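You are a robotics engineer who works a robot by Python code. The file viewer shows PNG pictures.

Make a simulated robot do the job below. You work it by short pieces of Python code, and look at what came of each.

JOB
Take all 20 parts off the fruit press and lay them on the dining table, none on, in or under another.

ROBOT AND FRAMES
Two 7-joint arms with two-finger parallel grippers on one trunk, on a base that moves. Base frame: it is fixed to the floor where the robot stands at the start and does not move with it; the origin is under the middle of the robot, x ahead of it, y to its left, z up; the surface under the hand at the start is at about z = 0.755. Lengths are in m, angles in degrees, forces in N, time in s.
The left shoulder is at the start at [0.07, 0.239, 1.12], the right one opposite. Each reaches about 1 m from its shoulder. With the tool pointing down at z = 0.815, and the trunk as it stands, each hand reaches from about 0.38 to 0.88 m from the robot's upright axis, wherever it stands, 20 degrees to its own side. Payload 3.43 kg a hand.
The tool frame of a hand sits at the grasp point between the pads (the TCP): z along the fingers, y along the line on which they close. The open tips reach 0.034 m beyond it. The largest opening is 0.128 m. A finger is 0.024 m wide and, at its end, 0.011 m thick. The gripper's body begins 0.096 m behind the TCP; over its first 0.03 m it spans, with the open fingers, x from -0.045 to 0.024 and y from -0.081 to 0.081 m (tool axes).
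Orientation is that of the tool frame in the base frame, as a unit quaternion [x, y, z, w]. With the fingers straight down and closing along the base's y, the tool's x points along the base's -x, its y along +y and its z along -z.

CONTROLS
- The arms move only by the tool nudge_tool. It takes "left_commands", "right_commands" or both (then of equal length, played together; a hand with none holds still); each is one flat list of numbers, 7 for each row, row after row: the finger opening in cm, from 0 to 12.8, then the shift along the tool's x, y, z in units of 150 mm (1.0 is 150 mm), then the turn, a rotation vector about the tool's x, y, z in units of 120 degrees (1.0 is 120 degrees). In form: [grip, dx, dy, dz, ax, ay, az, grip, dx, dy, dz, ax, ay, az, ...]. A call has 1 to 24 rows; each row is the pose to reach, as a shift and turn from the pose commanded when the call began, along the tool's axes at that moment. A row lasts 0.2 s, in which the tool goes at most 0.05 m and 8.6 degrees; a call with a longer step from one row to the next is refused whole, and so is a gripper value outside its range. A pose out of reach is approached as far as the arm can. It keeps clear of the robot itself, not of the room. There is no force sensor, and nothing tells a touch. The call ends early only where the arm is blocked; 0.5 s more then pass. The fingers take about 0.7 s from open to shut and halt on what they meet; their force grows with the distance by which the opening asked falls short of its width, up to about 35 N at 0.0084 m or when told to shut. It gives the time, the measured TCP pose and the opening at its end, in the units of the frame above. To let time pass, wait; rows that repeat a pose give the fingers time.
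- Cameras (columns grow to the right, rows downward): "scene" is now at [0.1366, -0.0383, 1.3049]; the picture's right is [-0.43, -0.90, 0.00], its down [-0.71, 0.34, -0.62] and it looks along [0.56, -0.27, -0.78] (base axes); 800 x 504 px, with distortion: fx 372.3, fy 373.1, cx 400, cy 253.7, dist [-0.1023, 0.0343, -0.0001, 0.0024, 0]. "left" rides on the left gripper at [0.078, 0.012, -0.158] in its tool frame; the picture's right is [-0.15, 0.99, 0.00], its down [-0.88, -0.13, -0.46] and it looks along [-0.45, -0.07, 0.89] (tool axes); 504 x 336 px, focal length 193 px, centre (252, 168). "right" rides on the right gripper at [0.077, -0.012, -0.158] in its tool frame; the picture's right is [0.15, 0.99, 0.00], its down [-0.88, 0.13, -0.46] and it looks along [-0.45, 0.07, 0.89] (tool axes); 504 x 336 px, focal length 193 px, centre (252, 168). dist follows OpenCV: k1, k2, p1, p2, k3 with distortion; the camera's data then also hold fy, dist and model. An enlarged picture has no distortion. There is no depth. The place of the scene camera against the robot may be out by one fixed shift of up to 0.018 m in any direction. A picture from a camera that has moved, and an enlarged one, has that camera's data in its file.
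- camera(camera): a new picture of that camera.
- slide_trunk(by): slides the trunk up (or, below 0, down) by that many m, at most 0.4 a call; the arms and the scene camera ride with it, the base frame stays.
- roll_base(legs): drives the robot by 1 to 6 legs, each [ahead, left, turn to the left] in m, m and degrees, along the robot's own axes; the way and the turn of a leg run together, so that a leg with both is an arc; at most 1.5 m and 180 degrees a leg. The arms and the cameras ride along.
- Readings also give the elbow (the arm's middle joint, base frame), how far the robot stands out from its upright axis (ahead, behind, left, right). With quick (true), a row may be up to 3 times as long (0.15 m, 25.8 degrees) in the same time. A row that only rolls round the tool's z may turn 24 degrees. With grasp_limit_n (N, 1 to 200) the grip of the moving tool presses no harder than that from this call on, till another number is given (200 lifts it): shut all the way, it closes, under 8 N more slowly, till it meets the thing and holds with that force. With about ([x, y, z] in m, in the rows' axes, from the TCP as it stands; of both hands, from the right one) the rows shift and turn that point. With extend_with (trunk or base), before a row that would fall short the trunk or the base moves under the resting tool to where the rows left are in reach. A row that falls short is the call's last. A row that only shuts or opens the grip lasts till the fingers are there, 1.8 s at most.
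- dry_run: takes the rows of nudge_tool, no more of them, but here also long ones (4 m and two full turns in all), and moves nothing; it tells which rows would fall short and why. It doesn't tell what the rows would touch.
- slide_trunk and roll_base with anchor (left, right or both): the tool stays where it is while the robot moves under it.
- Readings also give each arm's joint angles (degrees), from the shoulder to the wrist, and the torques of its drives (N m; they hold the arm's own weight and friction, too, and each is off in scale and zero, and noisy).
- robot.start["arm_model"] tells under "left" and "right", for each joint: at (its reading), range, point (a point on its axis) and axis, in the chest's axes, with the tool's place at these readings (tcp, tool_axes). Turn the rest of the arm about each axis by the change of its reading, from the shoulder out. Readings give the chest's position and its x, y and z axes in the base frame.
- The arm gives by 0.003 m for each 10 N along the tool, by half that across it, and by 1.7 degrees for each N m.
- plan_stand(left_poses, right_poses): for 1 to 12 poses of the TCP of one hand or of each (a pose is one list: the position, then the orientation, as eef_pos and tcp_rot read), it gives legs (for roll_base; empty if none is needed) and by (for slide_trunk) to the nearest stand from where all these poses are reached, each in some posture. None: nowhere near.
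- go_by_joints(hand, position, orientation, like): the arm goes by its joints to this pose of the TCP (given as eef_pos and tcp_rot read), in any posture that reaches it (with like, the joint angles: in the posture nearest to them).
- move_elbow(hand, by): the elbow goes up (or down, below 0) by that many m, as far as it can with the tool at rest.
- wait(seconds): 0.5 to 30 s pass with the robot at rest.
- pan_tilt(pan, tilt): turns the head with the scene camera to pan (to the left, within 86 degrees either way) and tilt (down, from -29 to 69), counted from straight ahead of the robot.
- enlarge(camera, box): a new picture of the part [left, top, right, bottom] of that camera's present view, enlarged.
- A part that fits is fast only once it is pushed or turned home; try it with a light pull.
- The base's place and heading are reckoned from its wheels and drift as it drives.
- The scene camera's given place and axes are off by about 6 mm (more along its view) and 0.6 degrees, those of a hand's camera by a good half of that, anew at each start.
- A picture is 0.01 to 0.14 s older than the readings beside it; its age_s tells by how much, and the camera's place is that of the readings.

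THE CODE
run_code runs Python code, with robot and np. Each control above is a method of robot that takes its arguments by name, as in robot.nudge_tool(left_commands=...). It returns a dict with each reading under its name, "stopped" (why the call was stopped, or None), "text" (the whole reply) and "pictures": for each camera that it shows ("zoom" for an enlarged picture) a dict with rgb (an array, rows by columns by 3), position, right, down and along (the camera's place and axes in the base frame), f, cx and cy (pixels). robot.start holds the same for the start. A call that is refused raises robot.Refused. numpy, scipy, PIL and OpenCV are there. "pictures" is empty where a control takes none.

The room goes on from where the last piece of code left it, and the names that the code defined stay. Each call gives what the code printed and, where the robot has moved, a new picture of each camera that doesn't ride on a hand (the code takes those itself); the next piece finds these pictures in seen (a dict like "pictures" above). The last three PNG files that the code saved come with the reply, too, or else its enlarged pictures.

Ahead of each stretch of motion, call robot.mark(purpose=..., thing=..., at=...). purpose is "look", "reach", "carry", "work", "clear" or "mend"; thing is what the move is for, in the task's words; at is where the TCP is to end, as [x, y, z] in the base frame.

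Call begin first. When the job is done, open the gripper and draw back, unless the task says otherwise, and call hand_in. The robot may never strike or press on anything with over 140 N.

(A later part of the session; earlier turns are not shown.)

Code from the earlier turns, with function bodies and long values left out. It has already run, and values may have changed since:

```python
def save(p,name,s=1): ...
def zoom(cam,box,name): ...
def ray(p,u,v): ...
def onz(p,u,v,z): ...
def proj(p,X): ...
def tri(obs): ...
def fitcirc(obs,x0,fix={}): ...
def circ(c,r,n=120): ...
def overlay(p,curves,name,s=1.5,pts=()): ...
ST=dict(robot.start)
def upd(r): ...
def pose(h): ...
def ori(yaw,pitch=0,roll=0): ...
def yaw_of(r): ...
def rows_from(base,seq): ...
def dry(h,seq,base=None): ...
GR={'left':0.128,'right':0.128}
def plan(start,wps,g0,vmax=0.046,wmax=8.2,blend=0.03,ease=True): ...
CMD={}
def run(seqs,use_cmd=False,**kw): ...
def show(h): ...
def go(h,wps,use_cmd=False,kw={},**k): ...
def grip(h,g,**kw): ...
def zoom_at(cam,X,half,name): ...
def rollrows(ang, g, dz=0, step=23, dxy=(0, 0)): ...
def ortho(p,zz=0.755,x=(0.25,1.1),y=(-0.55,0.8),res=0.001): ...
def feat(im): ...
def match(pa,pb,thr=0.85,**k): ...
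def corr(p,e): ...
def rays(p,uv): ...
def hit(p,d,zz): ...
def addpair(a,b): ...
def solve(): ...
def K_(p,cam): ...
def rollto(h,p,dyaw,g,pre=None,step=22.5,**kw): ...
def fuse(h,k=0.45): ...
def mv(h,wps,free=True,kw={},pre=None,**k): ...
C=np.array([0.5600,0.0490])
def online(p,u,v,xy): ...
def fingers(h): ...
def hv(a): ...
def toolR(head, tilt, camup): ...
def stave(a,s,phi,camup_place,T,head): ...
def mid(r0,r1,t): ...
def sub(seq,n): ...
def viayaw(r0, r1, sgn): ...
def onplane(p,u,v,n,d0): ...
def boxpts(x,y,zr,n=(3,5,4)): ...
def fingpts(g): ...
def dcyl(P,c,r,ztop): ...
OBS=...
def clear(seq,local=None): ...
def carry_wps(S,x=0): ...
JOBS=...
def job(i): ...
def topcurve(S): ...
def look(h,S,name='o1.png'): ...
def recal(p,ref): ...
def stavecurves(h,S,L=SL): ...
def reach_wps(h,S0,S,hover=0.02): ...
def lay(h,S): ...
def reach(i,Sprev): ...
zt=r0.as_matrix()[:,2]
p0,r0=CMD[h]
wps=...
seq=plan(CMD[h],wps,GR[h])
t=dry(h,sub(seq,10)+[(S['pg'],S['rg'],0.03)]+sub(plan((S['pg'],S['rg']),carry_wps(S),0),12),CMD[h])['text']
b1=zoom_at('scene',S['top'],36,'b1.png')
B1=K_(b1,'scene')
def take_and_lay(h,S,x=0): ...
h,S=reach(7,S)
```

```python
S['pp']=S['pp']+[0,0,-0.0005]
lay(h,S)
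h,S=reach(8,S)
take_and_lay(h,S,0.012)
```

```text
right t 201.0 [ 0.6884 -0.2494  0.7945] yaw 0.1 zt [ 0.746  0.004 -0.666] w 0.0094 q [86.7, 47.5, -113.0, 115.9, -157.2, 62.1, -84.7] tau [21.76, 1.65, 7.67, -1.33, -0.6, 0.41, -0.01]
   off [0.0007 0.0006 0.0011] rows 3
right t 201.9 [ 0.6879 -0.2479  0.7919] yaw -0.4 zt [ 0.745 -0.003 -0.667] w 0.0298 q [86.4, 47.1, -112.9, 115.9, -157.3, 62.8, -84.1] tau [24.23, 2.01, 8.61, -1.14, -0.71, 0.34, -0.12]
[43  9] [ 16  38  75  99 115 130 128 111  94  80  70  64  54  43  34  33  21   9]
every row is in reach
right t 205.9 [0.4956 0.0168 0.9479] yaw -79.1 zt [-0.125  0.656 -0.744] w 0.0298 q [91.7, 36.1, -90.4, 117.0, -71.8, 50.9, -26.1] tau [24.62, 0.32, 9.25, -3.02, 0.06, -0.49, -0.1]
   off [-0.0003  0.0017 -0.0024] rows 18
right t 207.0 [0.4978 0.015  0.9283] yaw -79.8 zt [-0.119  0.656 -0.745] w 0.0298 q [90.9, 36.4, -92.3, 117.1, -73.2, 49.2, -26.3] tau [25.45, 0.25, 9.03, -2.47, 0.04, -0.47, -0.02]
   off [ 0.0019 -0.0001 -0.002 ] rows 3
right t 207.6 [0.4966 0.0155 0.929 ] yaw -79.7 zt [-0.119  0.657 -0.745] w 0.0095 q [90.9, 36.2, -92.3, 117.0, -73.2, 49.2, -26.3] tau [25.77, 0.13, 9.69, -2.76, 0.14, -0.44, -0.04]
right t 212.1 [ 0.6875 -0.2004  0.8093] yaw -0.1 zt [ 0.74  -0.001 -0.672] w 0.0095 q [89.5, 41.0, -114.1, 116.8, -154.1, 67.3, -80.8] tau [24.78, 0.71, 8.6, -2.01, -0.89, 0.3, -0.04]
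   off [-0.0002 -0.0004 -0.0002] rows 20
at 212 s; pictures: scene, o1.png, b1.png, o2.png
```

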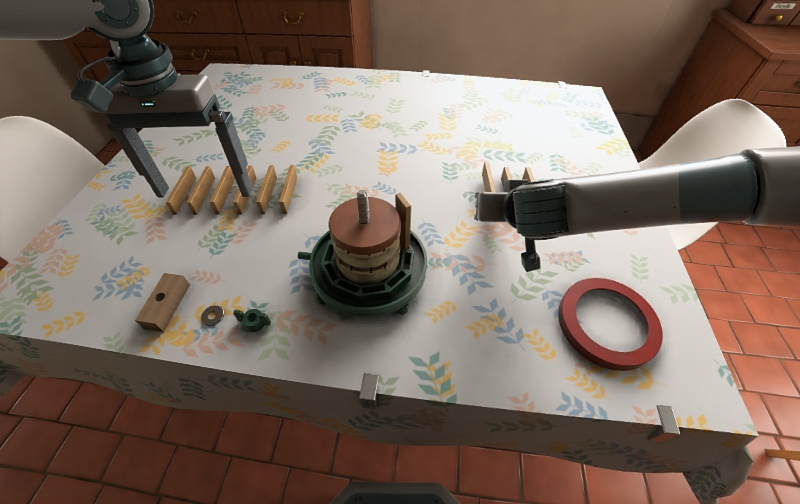

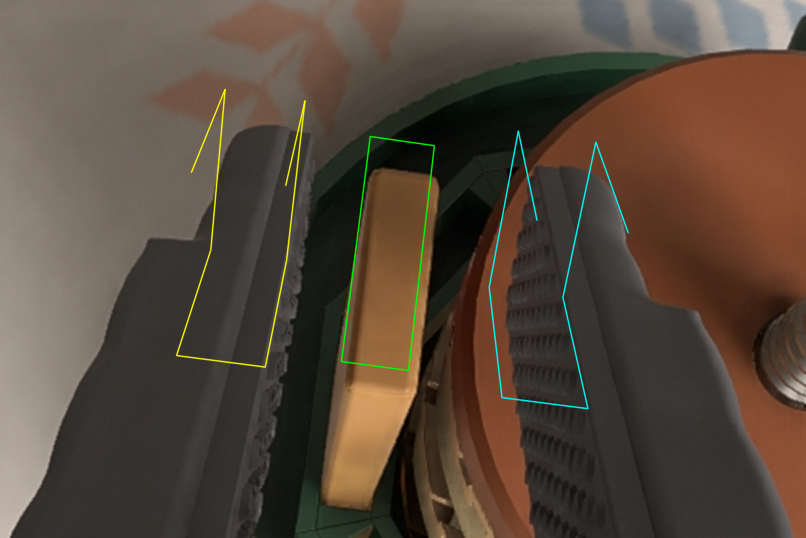

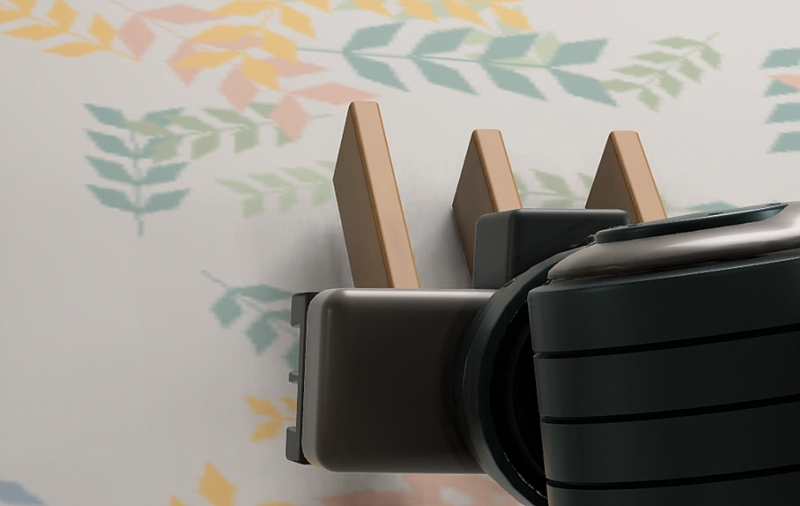

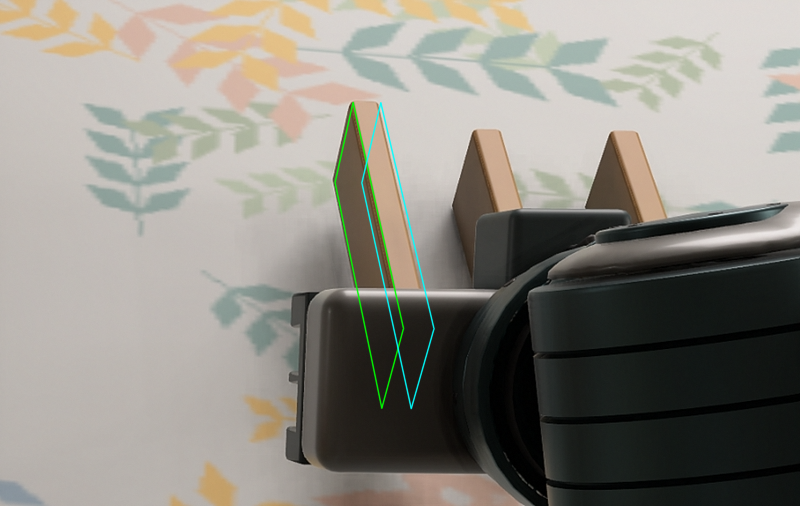

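```python
lay(h,S)
h,S=reach(9,S)
take_and_lay(h,S)
```

```text
right t 213.1 [ 0.6873 -0.2007  0.7946] yaw -0.3 zt [ 0.745 -0.008 -0.667] w 0.0095 q [89.1, 40.2, -115.7, 116.2, -155.9, 67.2, -79.2] tau [25.15, 0.57, 8.33, -1.84, -0.87, 0.32, -0.04]
   off [-0.0004 -0.0007  0.0004] rows 3
right t 213.7 [ 0.6869 -0.2005  0.7933] yaw -0.3 zt [ 0.745 -0.008 -0.667] w 0.0297 q [88.9, 40.2, -115.7, 116.1, -156.0, 67.1, -79.2] tau [24.58, 0.57, 8.38, -1.58, -0.81, 0.42, -0.07]
[59  9] [ 16  41  83 108 118 104  92  82  70  59  50  48  40  21   9]
every row is in reach
right t 218.1 [ 0.6096 -0.0029  0.9529] yaw 28.8 zt [-0.528 -0.291 -0.798] w 0.0297 q [104.1, -6.5, -120.0, 48.4, -45.9, 112.2, -160.2] tau [32.18, 3.72, 5.21, -6.43, 0.05, 0.82, -0.04]
   off [ 0.0001 -0.      0.0015] rows 15
right t 219.1 [ 0.609  -0.0039  0.9311] yaw 28.7 zt [-0.53  -0.292 -0.796] w 0.0297 q [102.3, -6.5, -120.2, 48.8, -47.0, 110.7, -160.0] tau [31.66, 3.42, 5.11, -6.36, 0.01, 0.77, -0.03]
   off [-0.0005 -0.001  -0.0003] rows 3
right t 219.6 [ 0.6086 -0.0029  0.9307] yaw 28.7 zt [-0.523 -0.292 -0.801] w 0.0099 q [102.6, -6.3, -120.2, 49.6, -47.1, 110.2, -159.6] tau [32.44, 3.5, 5.22, -6.52, 0.1, 0.82, -0.01]
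right t 224.3 [ 0.6872 -0.149   0.8043] yaw 0.1 zt [ 0.796  0.001 -0.606] w 0.0099 q [95.1, 30.4, -125.5, 116.8, -159.7, 70.5, -65.0] tau [25.99, 0.03, 8.1, -2.48, -0.85, 0.7, -0.07]
   off [ 0.0006  0.001  -0.0017] rows 17
at 224 s; pictures: scene, o1.png, b1.png, o2.png
```

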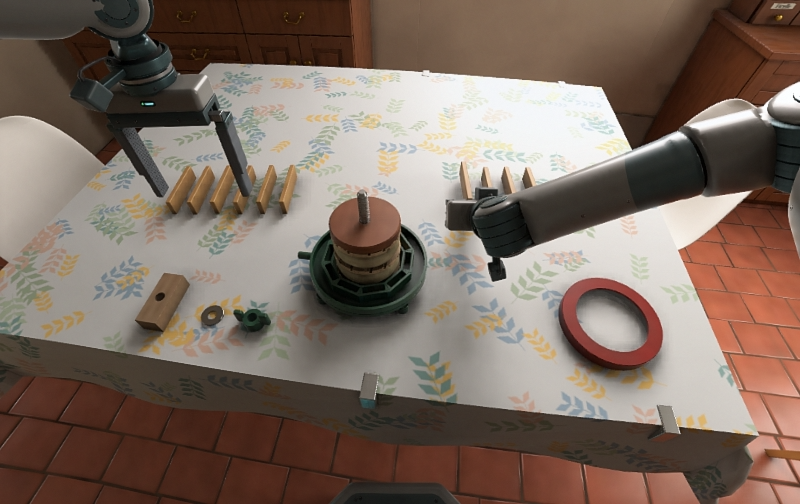

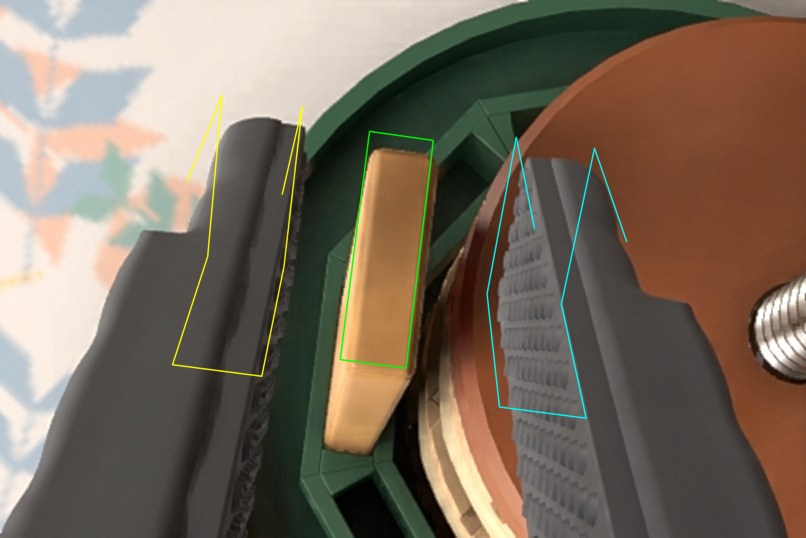

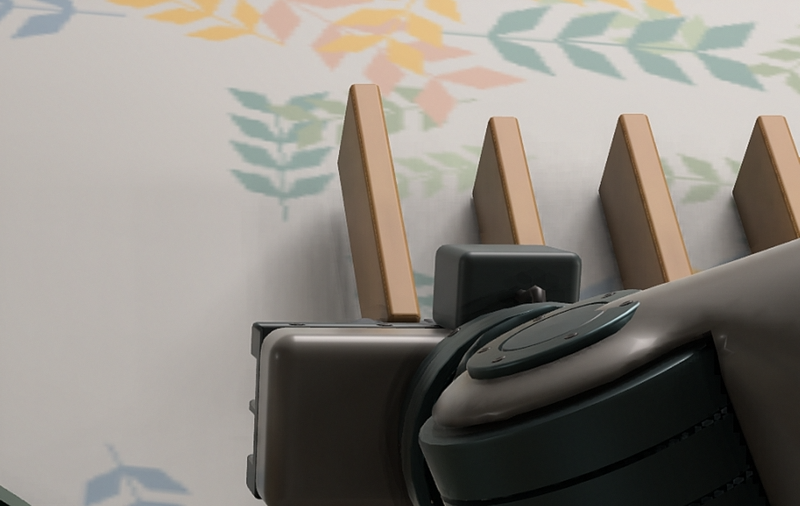

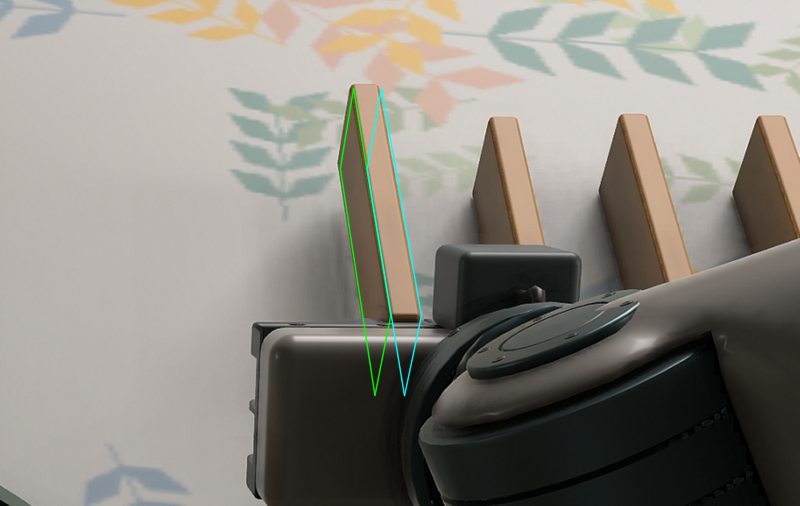

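```python
lay(h,S)
s1=K_(zoom_at('scene',[*C,0.845],46,'s1.png'),'scene')
s2=K_(zoom_at('left',[*C,0.85],55,'s2.png'),'left')
s3=K_(zoom_at('scene',[0.51,0.049,0.845],28,'s3.png'),'scene')
```

```text
right t 225.3 [ 0.6857 -0.1513  0.7906] yaw -0.0 zt [ 0.802  0.    -0.597] w 0.0099 q [93.4, 30.2, -125.8, 115.9, -161.8, 70.7, -64.3] tau [25.96, 0.18, 7.67, -2.18, -0.97, 0.58, -0.03]
   off [-0.0009 -0.0013 -0.0001] rows 3
right t 225.9 [ 0.6856 -0.1508  0.7905] yaw -0.1 zt [ 0.801 -0.002 -0.599] w 0.0295 q [93.4, 30.2, -125.8, 115.9, -161.7, 70.7, -64.3] tau [26.68, 0.01, 7.79, -1.93, -0.82, 0.65, -0.08]
at 226 s; pictures: scene, s1.png, s2.png, s3.png
```

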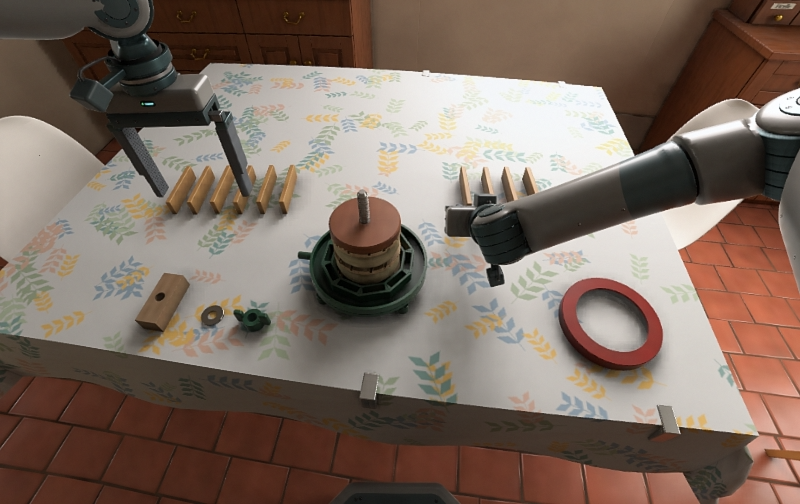

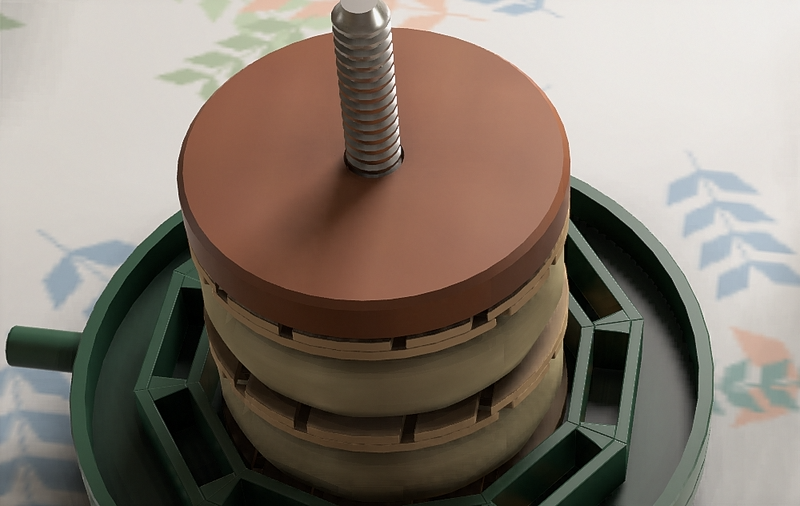

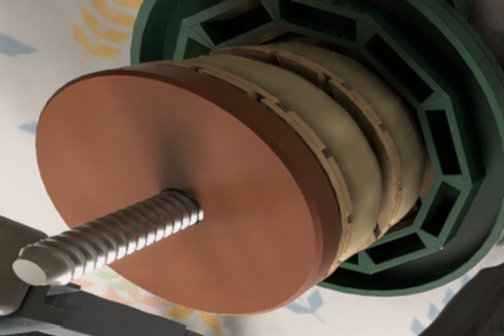

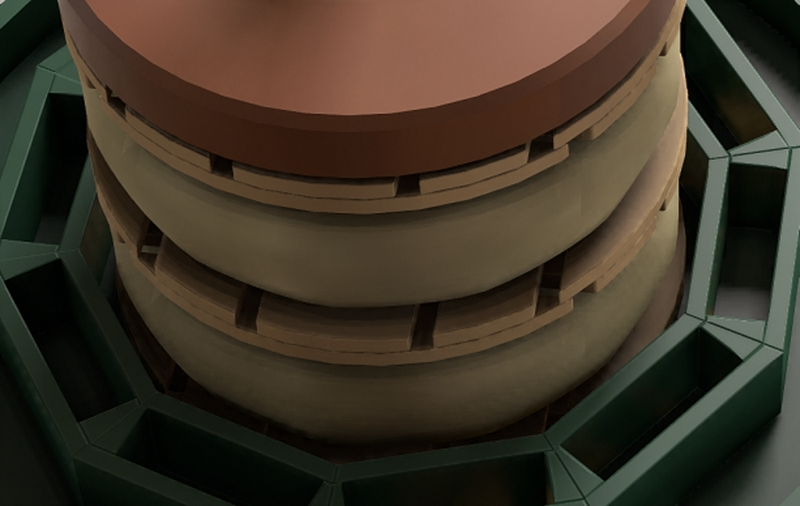

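```python
def oncyl(p,u,v,r):
    o,d=ray(p,u,v);a=d[:2]@d[:2];b=2*(o[:2]-C)@d[:2];c=(o[:2]-C)@(o[:2]-C)-r*r
    t=(-b-np.sqrt(b*b-4*a*c))/(2*a);return o+t*d
for nm,u,v,r in[('plate top',360,115,0.0545),('plate chamfer',360,131,0.056),('plate bottom',360,178,0.056),('rack1 mid',360,197,0.056),('rack1 bottom',360,213,0.056),('cake1 sil',360,306,0.052),('rack2 top',360,332,0.056),('rack2 mid',360,351,0.056),('rack2 bottom',360,365,0.056),('cake2 sil',360,443,0.052),('ring top',440,452,0.060)]:
    print(nm,oncyl(s3,u,v,r))
cur=[circ([*C,zz],0.056) for zz in(0.895,0.879,0.871,0.841,0.833,0.801)]
overlay(s1,cur,'o1.png',1.4);overlay(s2,cur,'o2.png',2)
```

```text
plate top [0.5056 0.0461 0.8931]
plate chamfer [0.5041 0.0461 0.8908]
plate bottom [0.504  0.047  0.8785]
rack1 mid [0.504  0.0473 0.8733]
rack1 bottom [0.504  0.0476 0.869 ]
cake1 sil [0.508  0.05   0.8372]
rack2 top [0.504  0.0499 0.8348]
rack2 mid [0.504  0.0503 0.829 ]
rack2 bottom [0.504  0.0506 0.8247]
cake2 sil [0.5082 0.053  0.7938]
ring top [0.5012 0.0371 0.8012]
at 226 s; pictures: o1.png, o2.png
```

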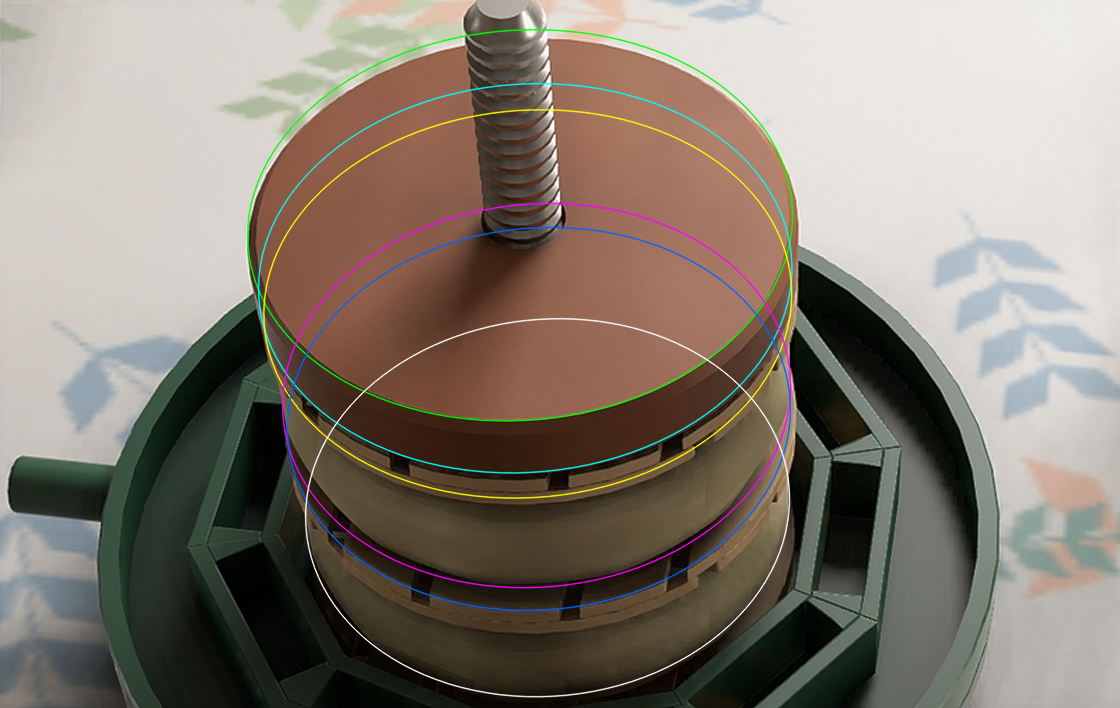

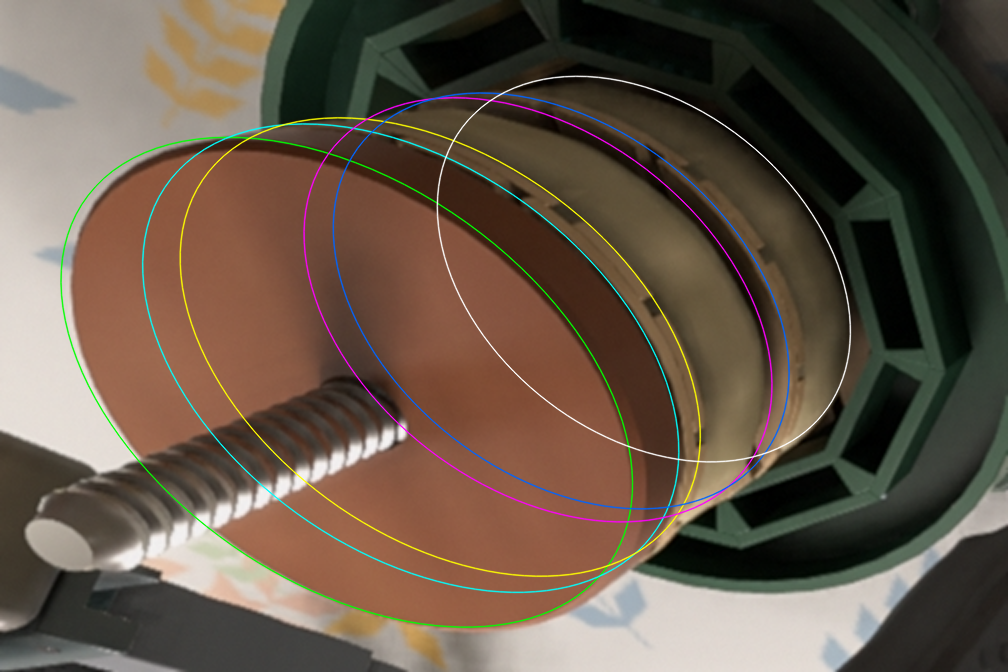

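```python
for y in [j[4] for j in JOBS]:
    for x in np.arange(0.715,0.83,0.022): OBS.append((np.array([x,y]),0.009,0.792))
OBS[0]=(C,0.057,0.895)
h='right'
robot.mark(purpose='reach',thing='pressing plate',at=[*C,0.916])
p0,r0=CMD[h];zt=r0.as_matrix()[:,2];rg=ori(0)
wps=[dict(p=p0-0.03*zt,v=0.025,b=0.015),dict(p=p0-0.03*zt+[-0.01,-0.005,0.08],r=mid(r0,rg,0.2),b=0.04),dict(p=[0.60,-0.10,1.015],r=mid(r0,rg,0.7),g=0.1,b=0.05),dict(p=[*C,1.02],r=rg,g=0.128,b=0.02),dict(p=[*C,0.945],v=0.03)]
print(clear(plan(CMD[h],wps,GR[h])))
mv(h,wps)
b1=K_(zoom_at('scene',[*C,0.90],45,'b1.png'),'scene');overlay(b1,[circ([*C,0.893],0.056)]+fingers(h),'o1.png',1.2)
b2=K_(zoom_at(h,[*C,0.90],70,'b2.png'),h);overlay(b2,[circ([*C,0.893],0.056)]+fingers(h),'o2.png',1.8)
```

```text
[[ 32  59  64  89 105 127 146 152 157 158 130 101  86]
 [  6  24  57  98  93  84  73  35  28  55  55  31  17]]
right t 229.8 [0.5604 0.0476 0.9438] yaw -0.3 zt [ 0.002  0.002 -1.   ] w 0.1268 q [111.9, 8.3, -108.3, 95.4, -69.3, 73.9, -98.9] tau [27.87, 3.47, 8.29, -5.43, -0.13, 0.21, -0.09]
   off [ 0.0004 -0.0014 -0.0012] rows 13
at 230 s; pictures: scene, o1.png, b2.png, o2.png
```

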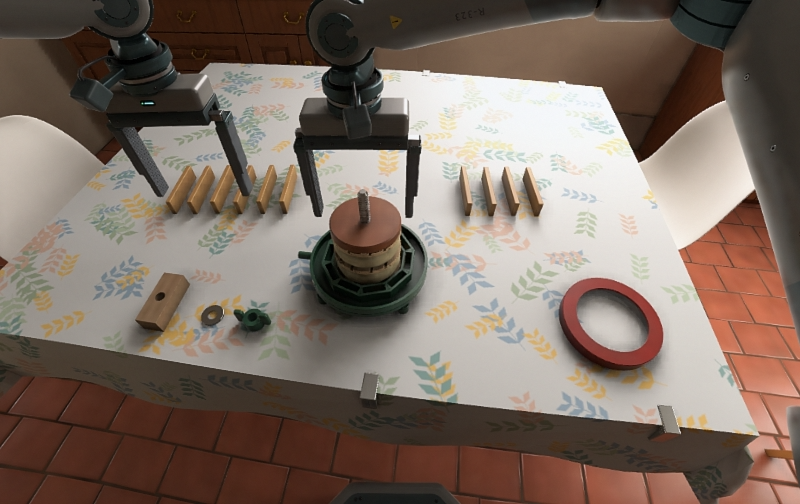

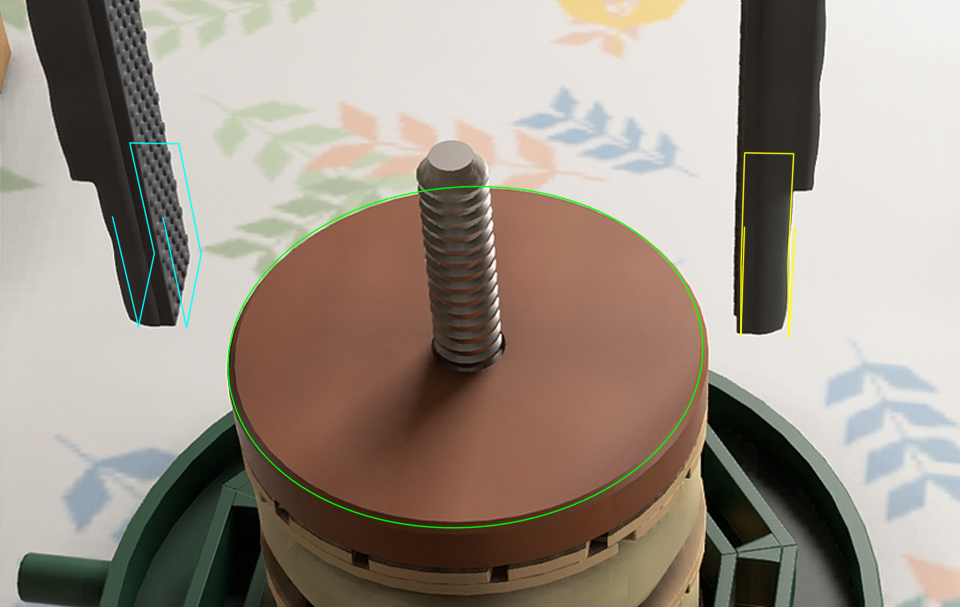

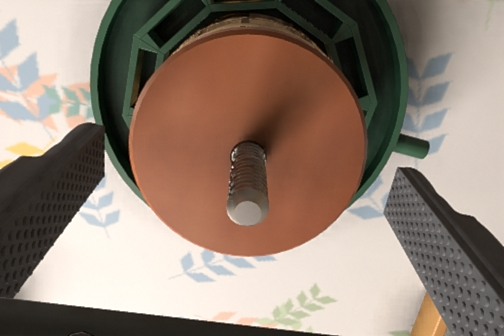

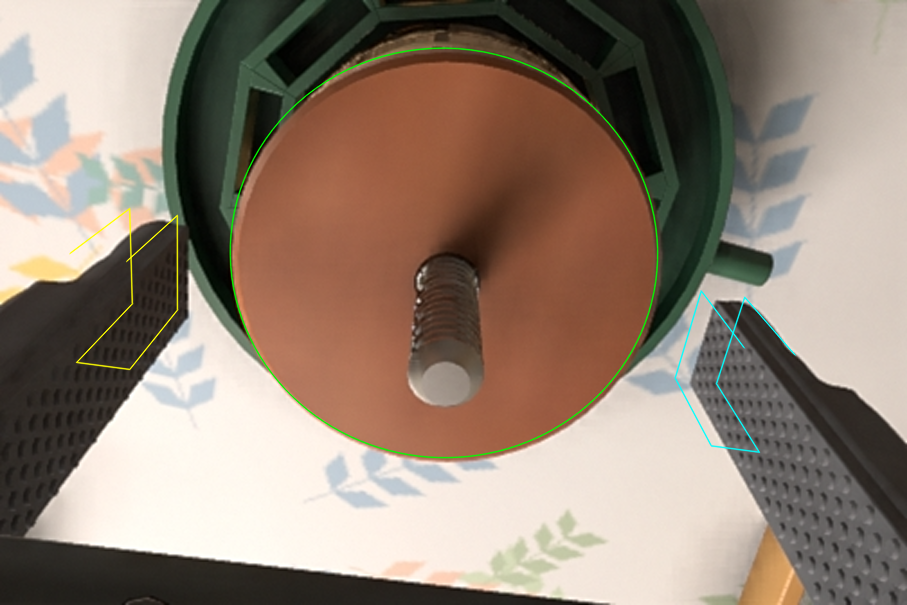

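```python
CR=np.array([0.560,0.0473])
mv(h,[dict(p=[*CR,0.9165],r=ori(0),v=0.015)],free=False)
grip(h,0.0,grasp_limit_n=25)
T=np.array([0.625,-0.42])
robot.mark(purpose='carry',thing='pressing plate',at=[*T,0.7925])
zg=pose(h)[0][2]
mv(h,[dict(p=[*CR,1.012],v=0.016)])
b1=K_(zoom_at('scene',[*C,0.91],62,'b1.png'),'scene')
```

```text
right t 230.9 [0.559  0.0486 0.9183] yaw 0.2 zt [ 0.  0. -1.] w 0.1268 q [110.1, 7.9, -110.2, 96.2, -71.3, 71.5, -98.5] tau [27.37, 3.34, 8.15, -5.2, -0.17, 0.15, -0.02]
   off [-0.001   0.0013  0.0018] rows 3
right t 231.6 [0.5592 0.0485 0.9183] yaw 0.2 zt [ 0.  0. -1.] w 0.1125 q [110.1, 7.9, -110.2, 96.1, -71.2, 71.6, -98.6] tau [27.22, 2.52, 8.31, -5.84, -0.08, 0.35, -0.08]
right t 233.6 [0.5606 0.0473 1.0136] yaw 0.2 zt [-0.002 -0.    -1.   ] w 0.1125 q [116.8, 8.8, -104.8, 92.4, -63.7, 79.6, -102.4] tau [27.2, 3.07, 8.7, -6.75, -0.01, 0.31, -0.08]
   off [0.0006 0.     0.0016] rows 7
at 234 s; pictures: scene, b1.png
```

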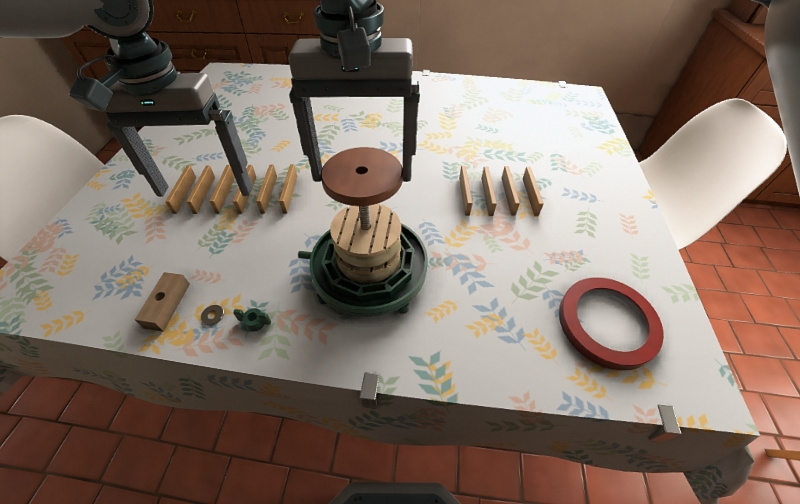

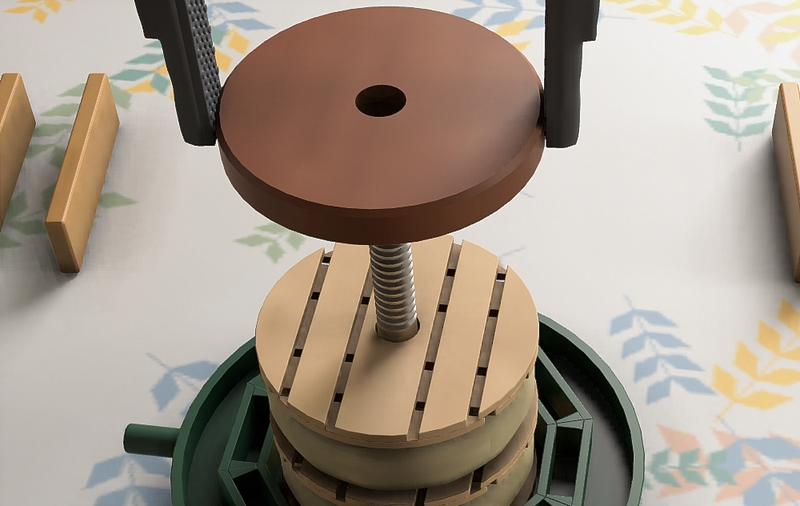

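```python
def carry_disc(h,T,zT,rT,via=None):
    p0,r0=CMD[h]
    wps=[dict(p=via if via is not None else [(p0[0]+T[0])/2,(p0[1]*0.4+T[1]*0.6),p0[2]],r=mid(r0,rT,0.5),b=0.07),dict(p=[*T,0.90],r=rT,b=0.05),dict(p=[*T,zT+0.018],b=0)]
    print(clear(plan(CMD[h],wps,0.112)))
    mv(h,wps)
    mv(h,[dict(p=[*T,zT],r=rT,v=0.009)])
def back_to_spindle(h,rg,pg,hover):
    p0,r0=CMD[h]
    top=np.array([pg[0],pg[1],1.02])
    wps=[dict(p=p0+[0,0,0.07],v=0.035,b=0.03),dict(p=[(p0[0]+pg[0])/2,(p0[1]+pg[1])/2,1.02],r=mid(r0,rg,0.6),b=0.07),dict(p=top,r=rg,b=0.02),dict(p=np.array(pg)+[0,0,hover],v=0.03)]
    print(clear(plan(CMD[h],wps,0.128)))
    mv(h,wps)
carry_disc(h,T,0.7945,ori(0))
robot.mark(purpose='clear',thing='pressing plate',at=[*T,0.86])
grip(h,0.128)
OBS.append((T.copy(),0.056,0.771));OBS[0]=(C,0.057,0.879)
robot.mark(purpose='reach',thing='upper rack',at=[*C,0.905])
back_to_spindle(h,ori(0),[*CR,0.905],0.025)
b1=K_(zoom_at('scene',[*C,0.88],45,'b1.png'),'scene');overlay(b1,[circ([*C,0.879],0.056),circ([*C,0.869],0.056)]+fingers(h),'o1.png',1.2)
b2=K_(zoom_at(h,[*C,0.88],70,'b2.png'),h);overlay(b2,[circ([*C,0.879],0.056)]+fingers(h),'o2.png',1.8)
```

```text
[[154 154 155 167 188 214 241 263 271 248 223 189 147 126]
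 [ 34  24  44  84 114 147 180 184 161 139 118  90  46  23]]
right t 237.4 [ 0.6236 -0.4204  0.8109] yaw 0.2 zt [-0.002 -0.    -1.   ] w 0.1125 q [101.4, 54.9, -118.1, 91.7, -83.7, 71.1, -146.0] tau [25.2, -3.3, 9.19, -3.5, -0.08, 0.33, -0.03]
   off [-0.0014 -0.0004 -0.0016] rows 14
right t 238.7 [ 0.6252 -0.4187  0.7959] yaw -0.2 zt [ 0.002 -0.    -1.   ] w 0.1125 q [99.8, 54.5, -118.2, 91.5, -84.7, 69.5, -145.1] tau [24.31, -1.92, 9.01, -4.03, -0.08, 0.15, -0.13]
   off [0.0002 0.0013 0.0014] rows 3
right t 239.2 [ 0.6252 -0.419   0.7958] yaw -0.2 zt [ 0.     0.002 -1.   ] w 0.1281 q [99.8, 54.5, -118.1, 91.3, -84.6, 69.5, -145.2] tau [23.58, -2.43, 8.62, -3.98, -0.07, 0.27, -0.09]
[[126 158 189 214 240 257 235 216 196 177 164 161 161 145 116  86  71]
 [ 11  43  75 100 125 150 178 153 131  90  50  31  39  55  53  32  18]]
right t 243.8 [0.5607 0.0482 0.9282] yaw -0.2 zt [ 0.  0. -1.] w 0.1281 q [110.9, 8.2, -109.0, 95.8, -70.5, 73.0, -98.5] tau [27.8, 3.34, 8.14, -5.44, -0.14, 0.19, -0.08]
   off [ 0.0007  0.0009 -0.0018] rows 17
at 244 s; pictures: scene, o1.png, b2.png, o2.png
```

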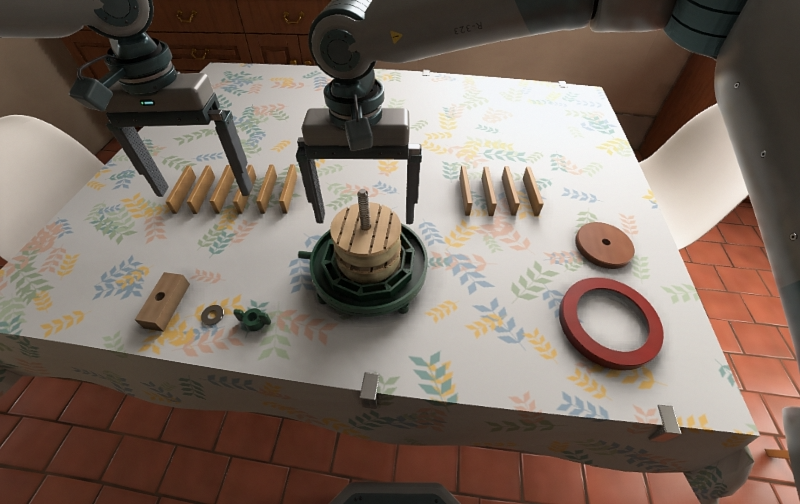

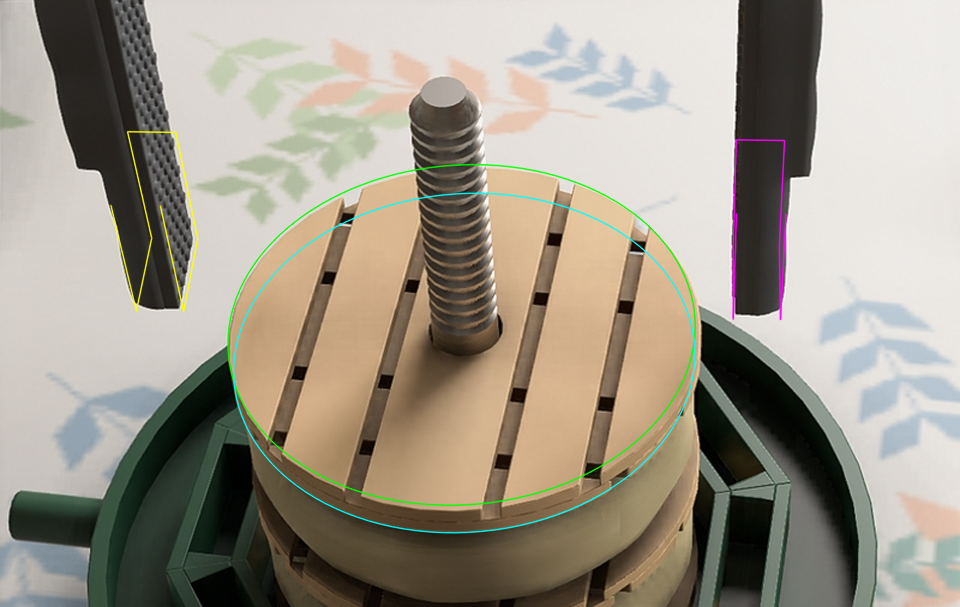

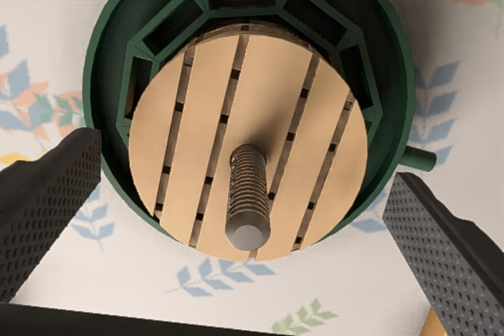

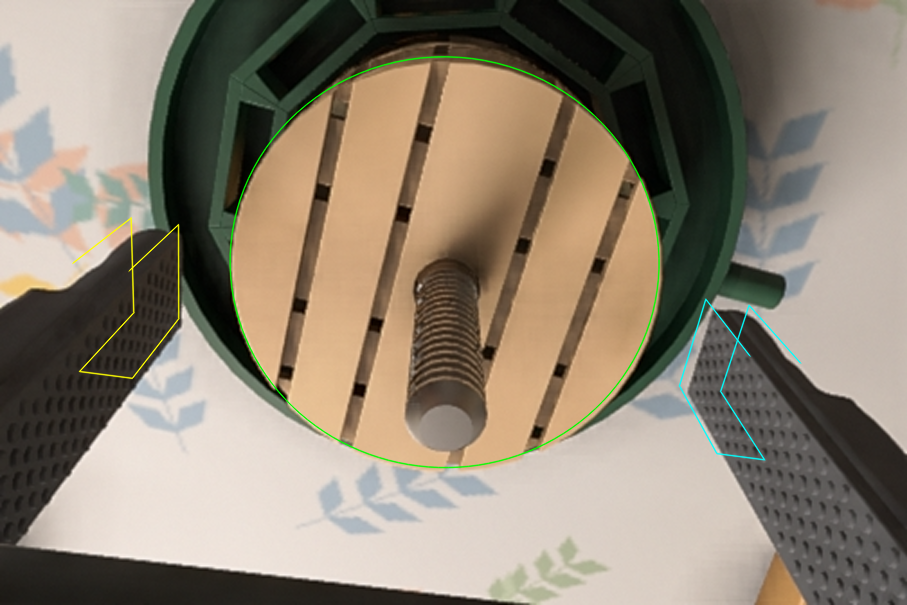

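```python
CR=np.array([0.560,0.048])
mv(h,[dict(p=[*CR,0.9038],r=ori(0),v=0.014)],free=False)
grip(h,0.0)
T=np.array([0.60,-0.235])
robot.mark(purpose='carry',thing='upper rack',at=[*T,0.791])
mv(h,[dict(p=[*CR,1.01],v=0.017)])
b1=K_(zoom_at('scene',[*C,0.91],62,'b1.png'),'scene')
```

```text
right t 244.9 [0.5585 0.048  0.9051] yaw -0.2 zt [-0.    -0.002 -1.   ] w 0.1281 q [109.4, 7.7, -111.0, 96.2, -72.1, 70.6, -97.9] tau [27.45, 2.82, 7.98, -5.13, -0.18, 0.15, -0.05]
   off [-0.0015  0.      0.0013] rows 3
right t 245.8 [0.5592 0.0485 0.9056] yaw 0.1 zt [-0.002 -0.002 -1.   ] w 0.1122 q [109.4, 7.7, -110.9, 96.1, -72.0, 70.9, -98.3] tau [28.31, 2.36, 8.43, -5.57, -0.04, 0.27, -0.04]
right t 247.9 [0.5611 0.0477 1.0117] yaw 0.0 zt [-0.002 -0.002 -1.   ] w 0.1122 q [116.5, 8.7, -104.9, 92.4, -64.0, 79.5, -102.2] tau [27.62, 2.94, 8.47, -6.84, -0.03, 0.31, -0.06]
   off [ 0.0011 -0.0003  0.0017] rows 8
at 248 s; pictures: scene, b1.png
```

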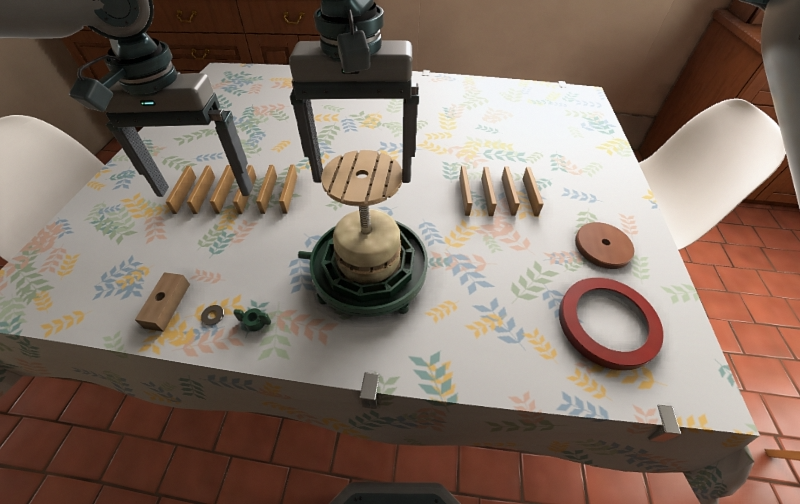

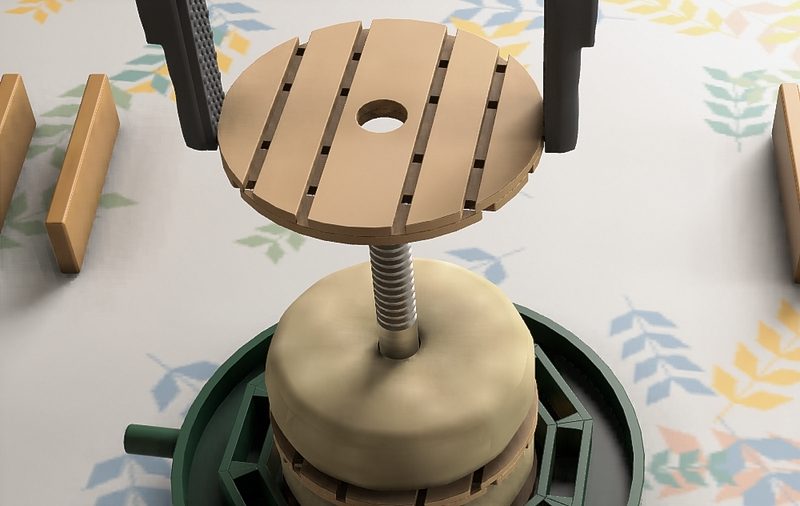

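```python
carry_disc(h,T,0.7915,ori(0),via=[0.59,-0.2,1.01])
robot.mark(purpose='clear',thing='upper rack',at=[*T,0.86])
grip(h,0.128)
OBS.append((T.copy(),0.056,0.765));OBS[0]=(C,0.057,0.869)
robot.mark(purpose='reach',thing='upper pulp cake',at=[*C,0.877])
def back_to_spindle(h,rg,pg,hover,ztop=1.02):
    p0,r0=CMD[h]
    top=np.array([pg[0],pg[1],ztop])
    wps=[dict(p=p0+[0,0,0.07],v=0.035,b=0.03),dict(p=[p0[0]*0.7+pg[0]*0.3,p0[1]*0.7+pg[1]*0.3,ztop],r=mid(r0,rg,0.6),b=0.06),dict(p=top,r=rg,b=0.02),dict(p=np.array(pg)+[0,0,hover],v=0.035)]
    c=clear(plan(CMD[h],wps,0.128));print(c);assert c.min()>5
    mv(h,wps)
back_to_spindle(h,ori(0),[*CR,0.877],0.035)
b1=K_(zoom_at('scene',[*C,0.86],45,'b1.png'),'scene');overlay(b1,[circ([*C,0.86],0.053),circ([*C,0.835],0.056)]+fingers(h),'o1.png',1.2)
b2=K_(zoom_at(h,[*C,0.86],70,'b2.png'),h);overlay(b2,[circ([*C,0.86],0.053)]+fingers(h),'o2.png',1.8)
```

```text
[[152 152 153 163 182 198 199 191 169 149 129]
 [ 33  22  41  81 121 141 150 129  86  42  20]]
right t 251.4 [ 0.6001 -0.2347  0.8093] yaw -0.0 zt [ 0.    -0.002 -1.   ] w 0.1122 q [101.4, 39.9, -117.7, 103.5, -86.1, 68.3, -119.3] tau [25.98, -1.55, 8.83, -3.66, -0.14, 0.25, -0.02]
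   off [ 0.0001  0.0003 -0.0002] rows 11
right t 252.5 [ 0.5989 -0.2341  0.7928] yaw 0.1 zt [ 0.006  0.008 -1.   ] w 0.1122 q [99.7, 40.0, -117.9, 103.4, -87.8, 66.7, -118.9] tau [26.09, -0.4, 8.68, -3.0, -0.18, 0.16, -0.03]
   off [-0.0011  0.0009  0.0013] rows 3
right t 253.0 [ 0.5988 -0.2363  0.7922] yaw 0.0 zt [ 0.004  0.006 -1.   ] w 0.1281 q [99.7, 40.1, -117.9, 103.4, -87.8, 66.7, -119.0] tau [26.73, -0.29, 8.52, -3.46, -0.08, 0.27, -0.08]
[[129 159 171 170 171 177 173 163 161 161 140 105  70  53]
 [ 13  45  83 112 115 116  84  45  31  42  55  54  27  11]]
right t 257.1 [0.5612 0.0477 0.9118] yaw -0.0 zt [ 0.002 -0.002 -1.   ] w 0.1281 q [109.4, 7.9, -110.3, 95.9, -72.0, 71.6, -98.3] tau [28.15, 3.41, 8.14, -5.18, -0.14, 0.27, -0.1]
   off [ 0.0012 -0.0003 -0.0002] rows 14
at 257 s; pictures: scene, o1.png, b2.png, o2.png
```

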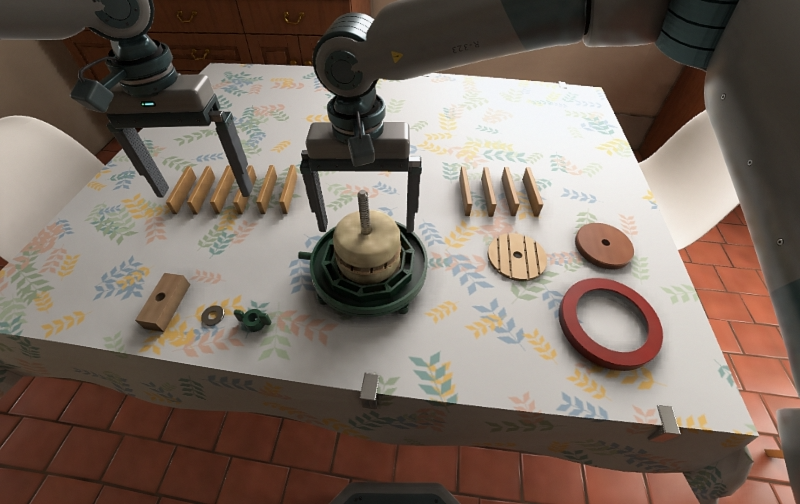

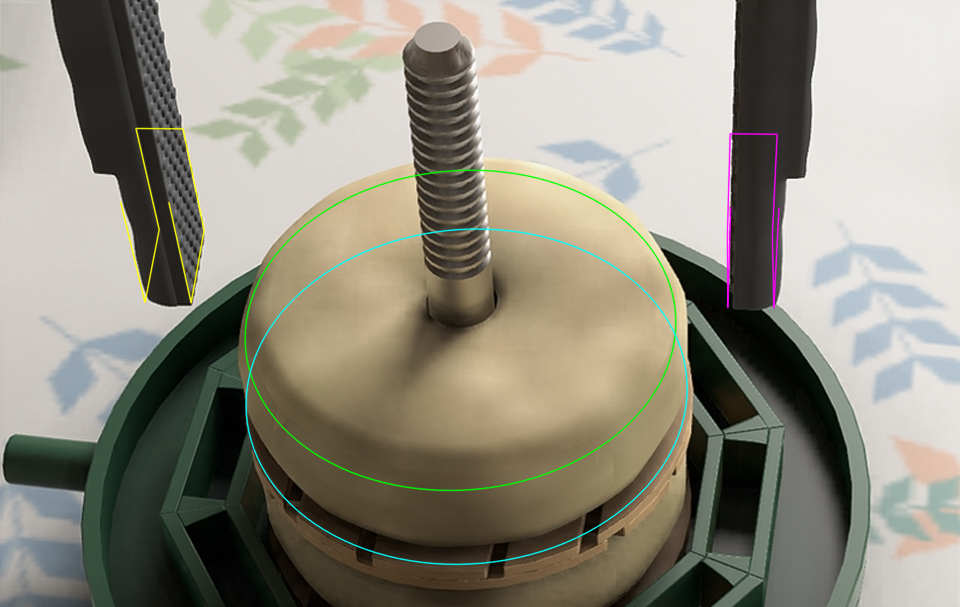

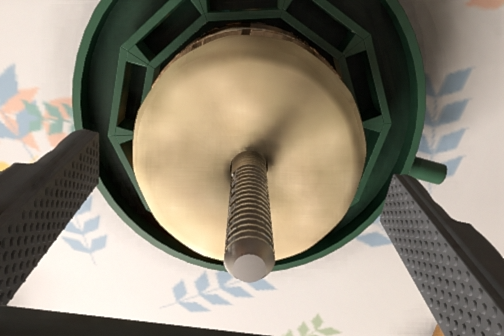

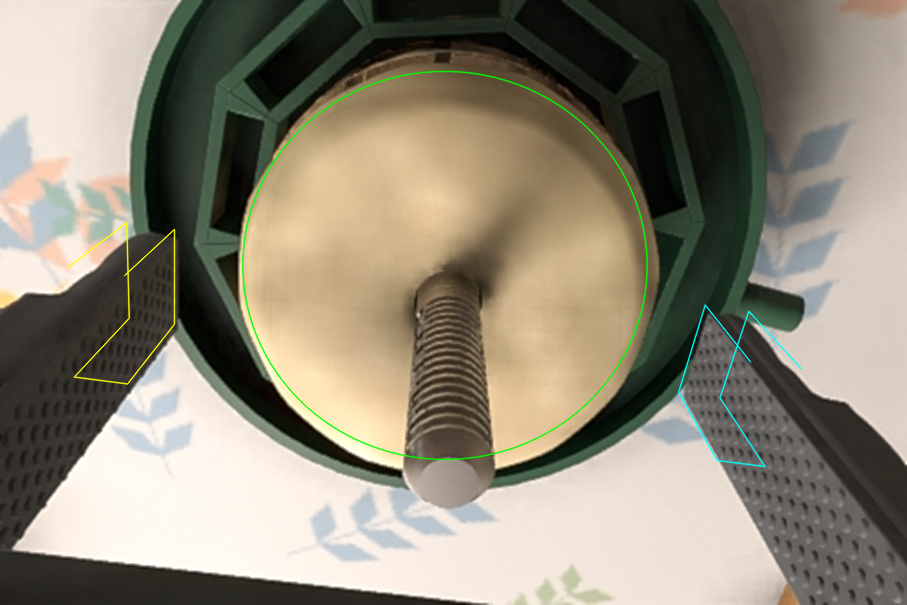

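```python
CR=np.array([0.560,0.0487])
mv(h,[dict(p=[*CR,0.8765],r=ori(0),v=0.016)],free=False)
grip(h,0.0,grasp_limit_n=20)
zg=pose(h)[0][2]
T=np.array([0.44,-0.165])
robot.mark(purpose='carry',thing='upper pulp cake',at=[*T,0.797])
mv(h,[dict(p=[*CR,0.90],v=0.01,b=0),dict(p=[*CR,1.015],v=0.018)])
b1=K_(zoom_at('scene',[*C,0.90],70,'b1.png'),'scene')
```

```text
right t 258.4 [0.5595 0.0475 0.8754] yaw -0.0 zt [ 0.002 -0.004 -1.   ] w 0.1281 q [106.8, 7.2, -112.5, 96.2, -74.7, 68.8, -97.1] tau [28.65, 2.12, 8.08, -4.64, -0.16, 0.17, -0.03]
   off [-0.0005 -0.0012 -0.0011] rows 4
right t 259.8 [0.5597 0.0473 0.8756] yaw -0.0 zt [ 0.    -0.004 -1.   ] w 0.109 q [106.8, 7.2, -112.5, 96.1, -74.6, 68.9, -97.3] tau [28.66, 2.69, 7.88, -5.23, 0.01, 0.36, -0.07]
right t 262.3 [0.561  0.0502 1.0132] yaw -0.0 zt [-0.004  0.    -1.   ] w 0.109 q [116.7, 8.5, -104.8, 92.2, -63.6, 79.6, -102.2] tau [28.96, 3.4, 9.19, -7.33, -0.04, 0.31, -0.11]
   off [ 0.001   0.0015 -0.0018] rows 10
at 262 s; pictures: scene, b1.png
```

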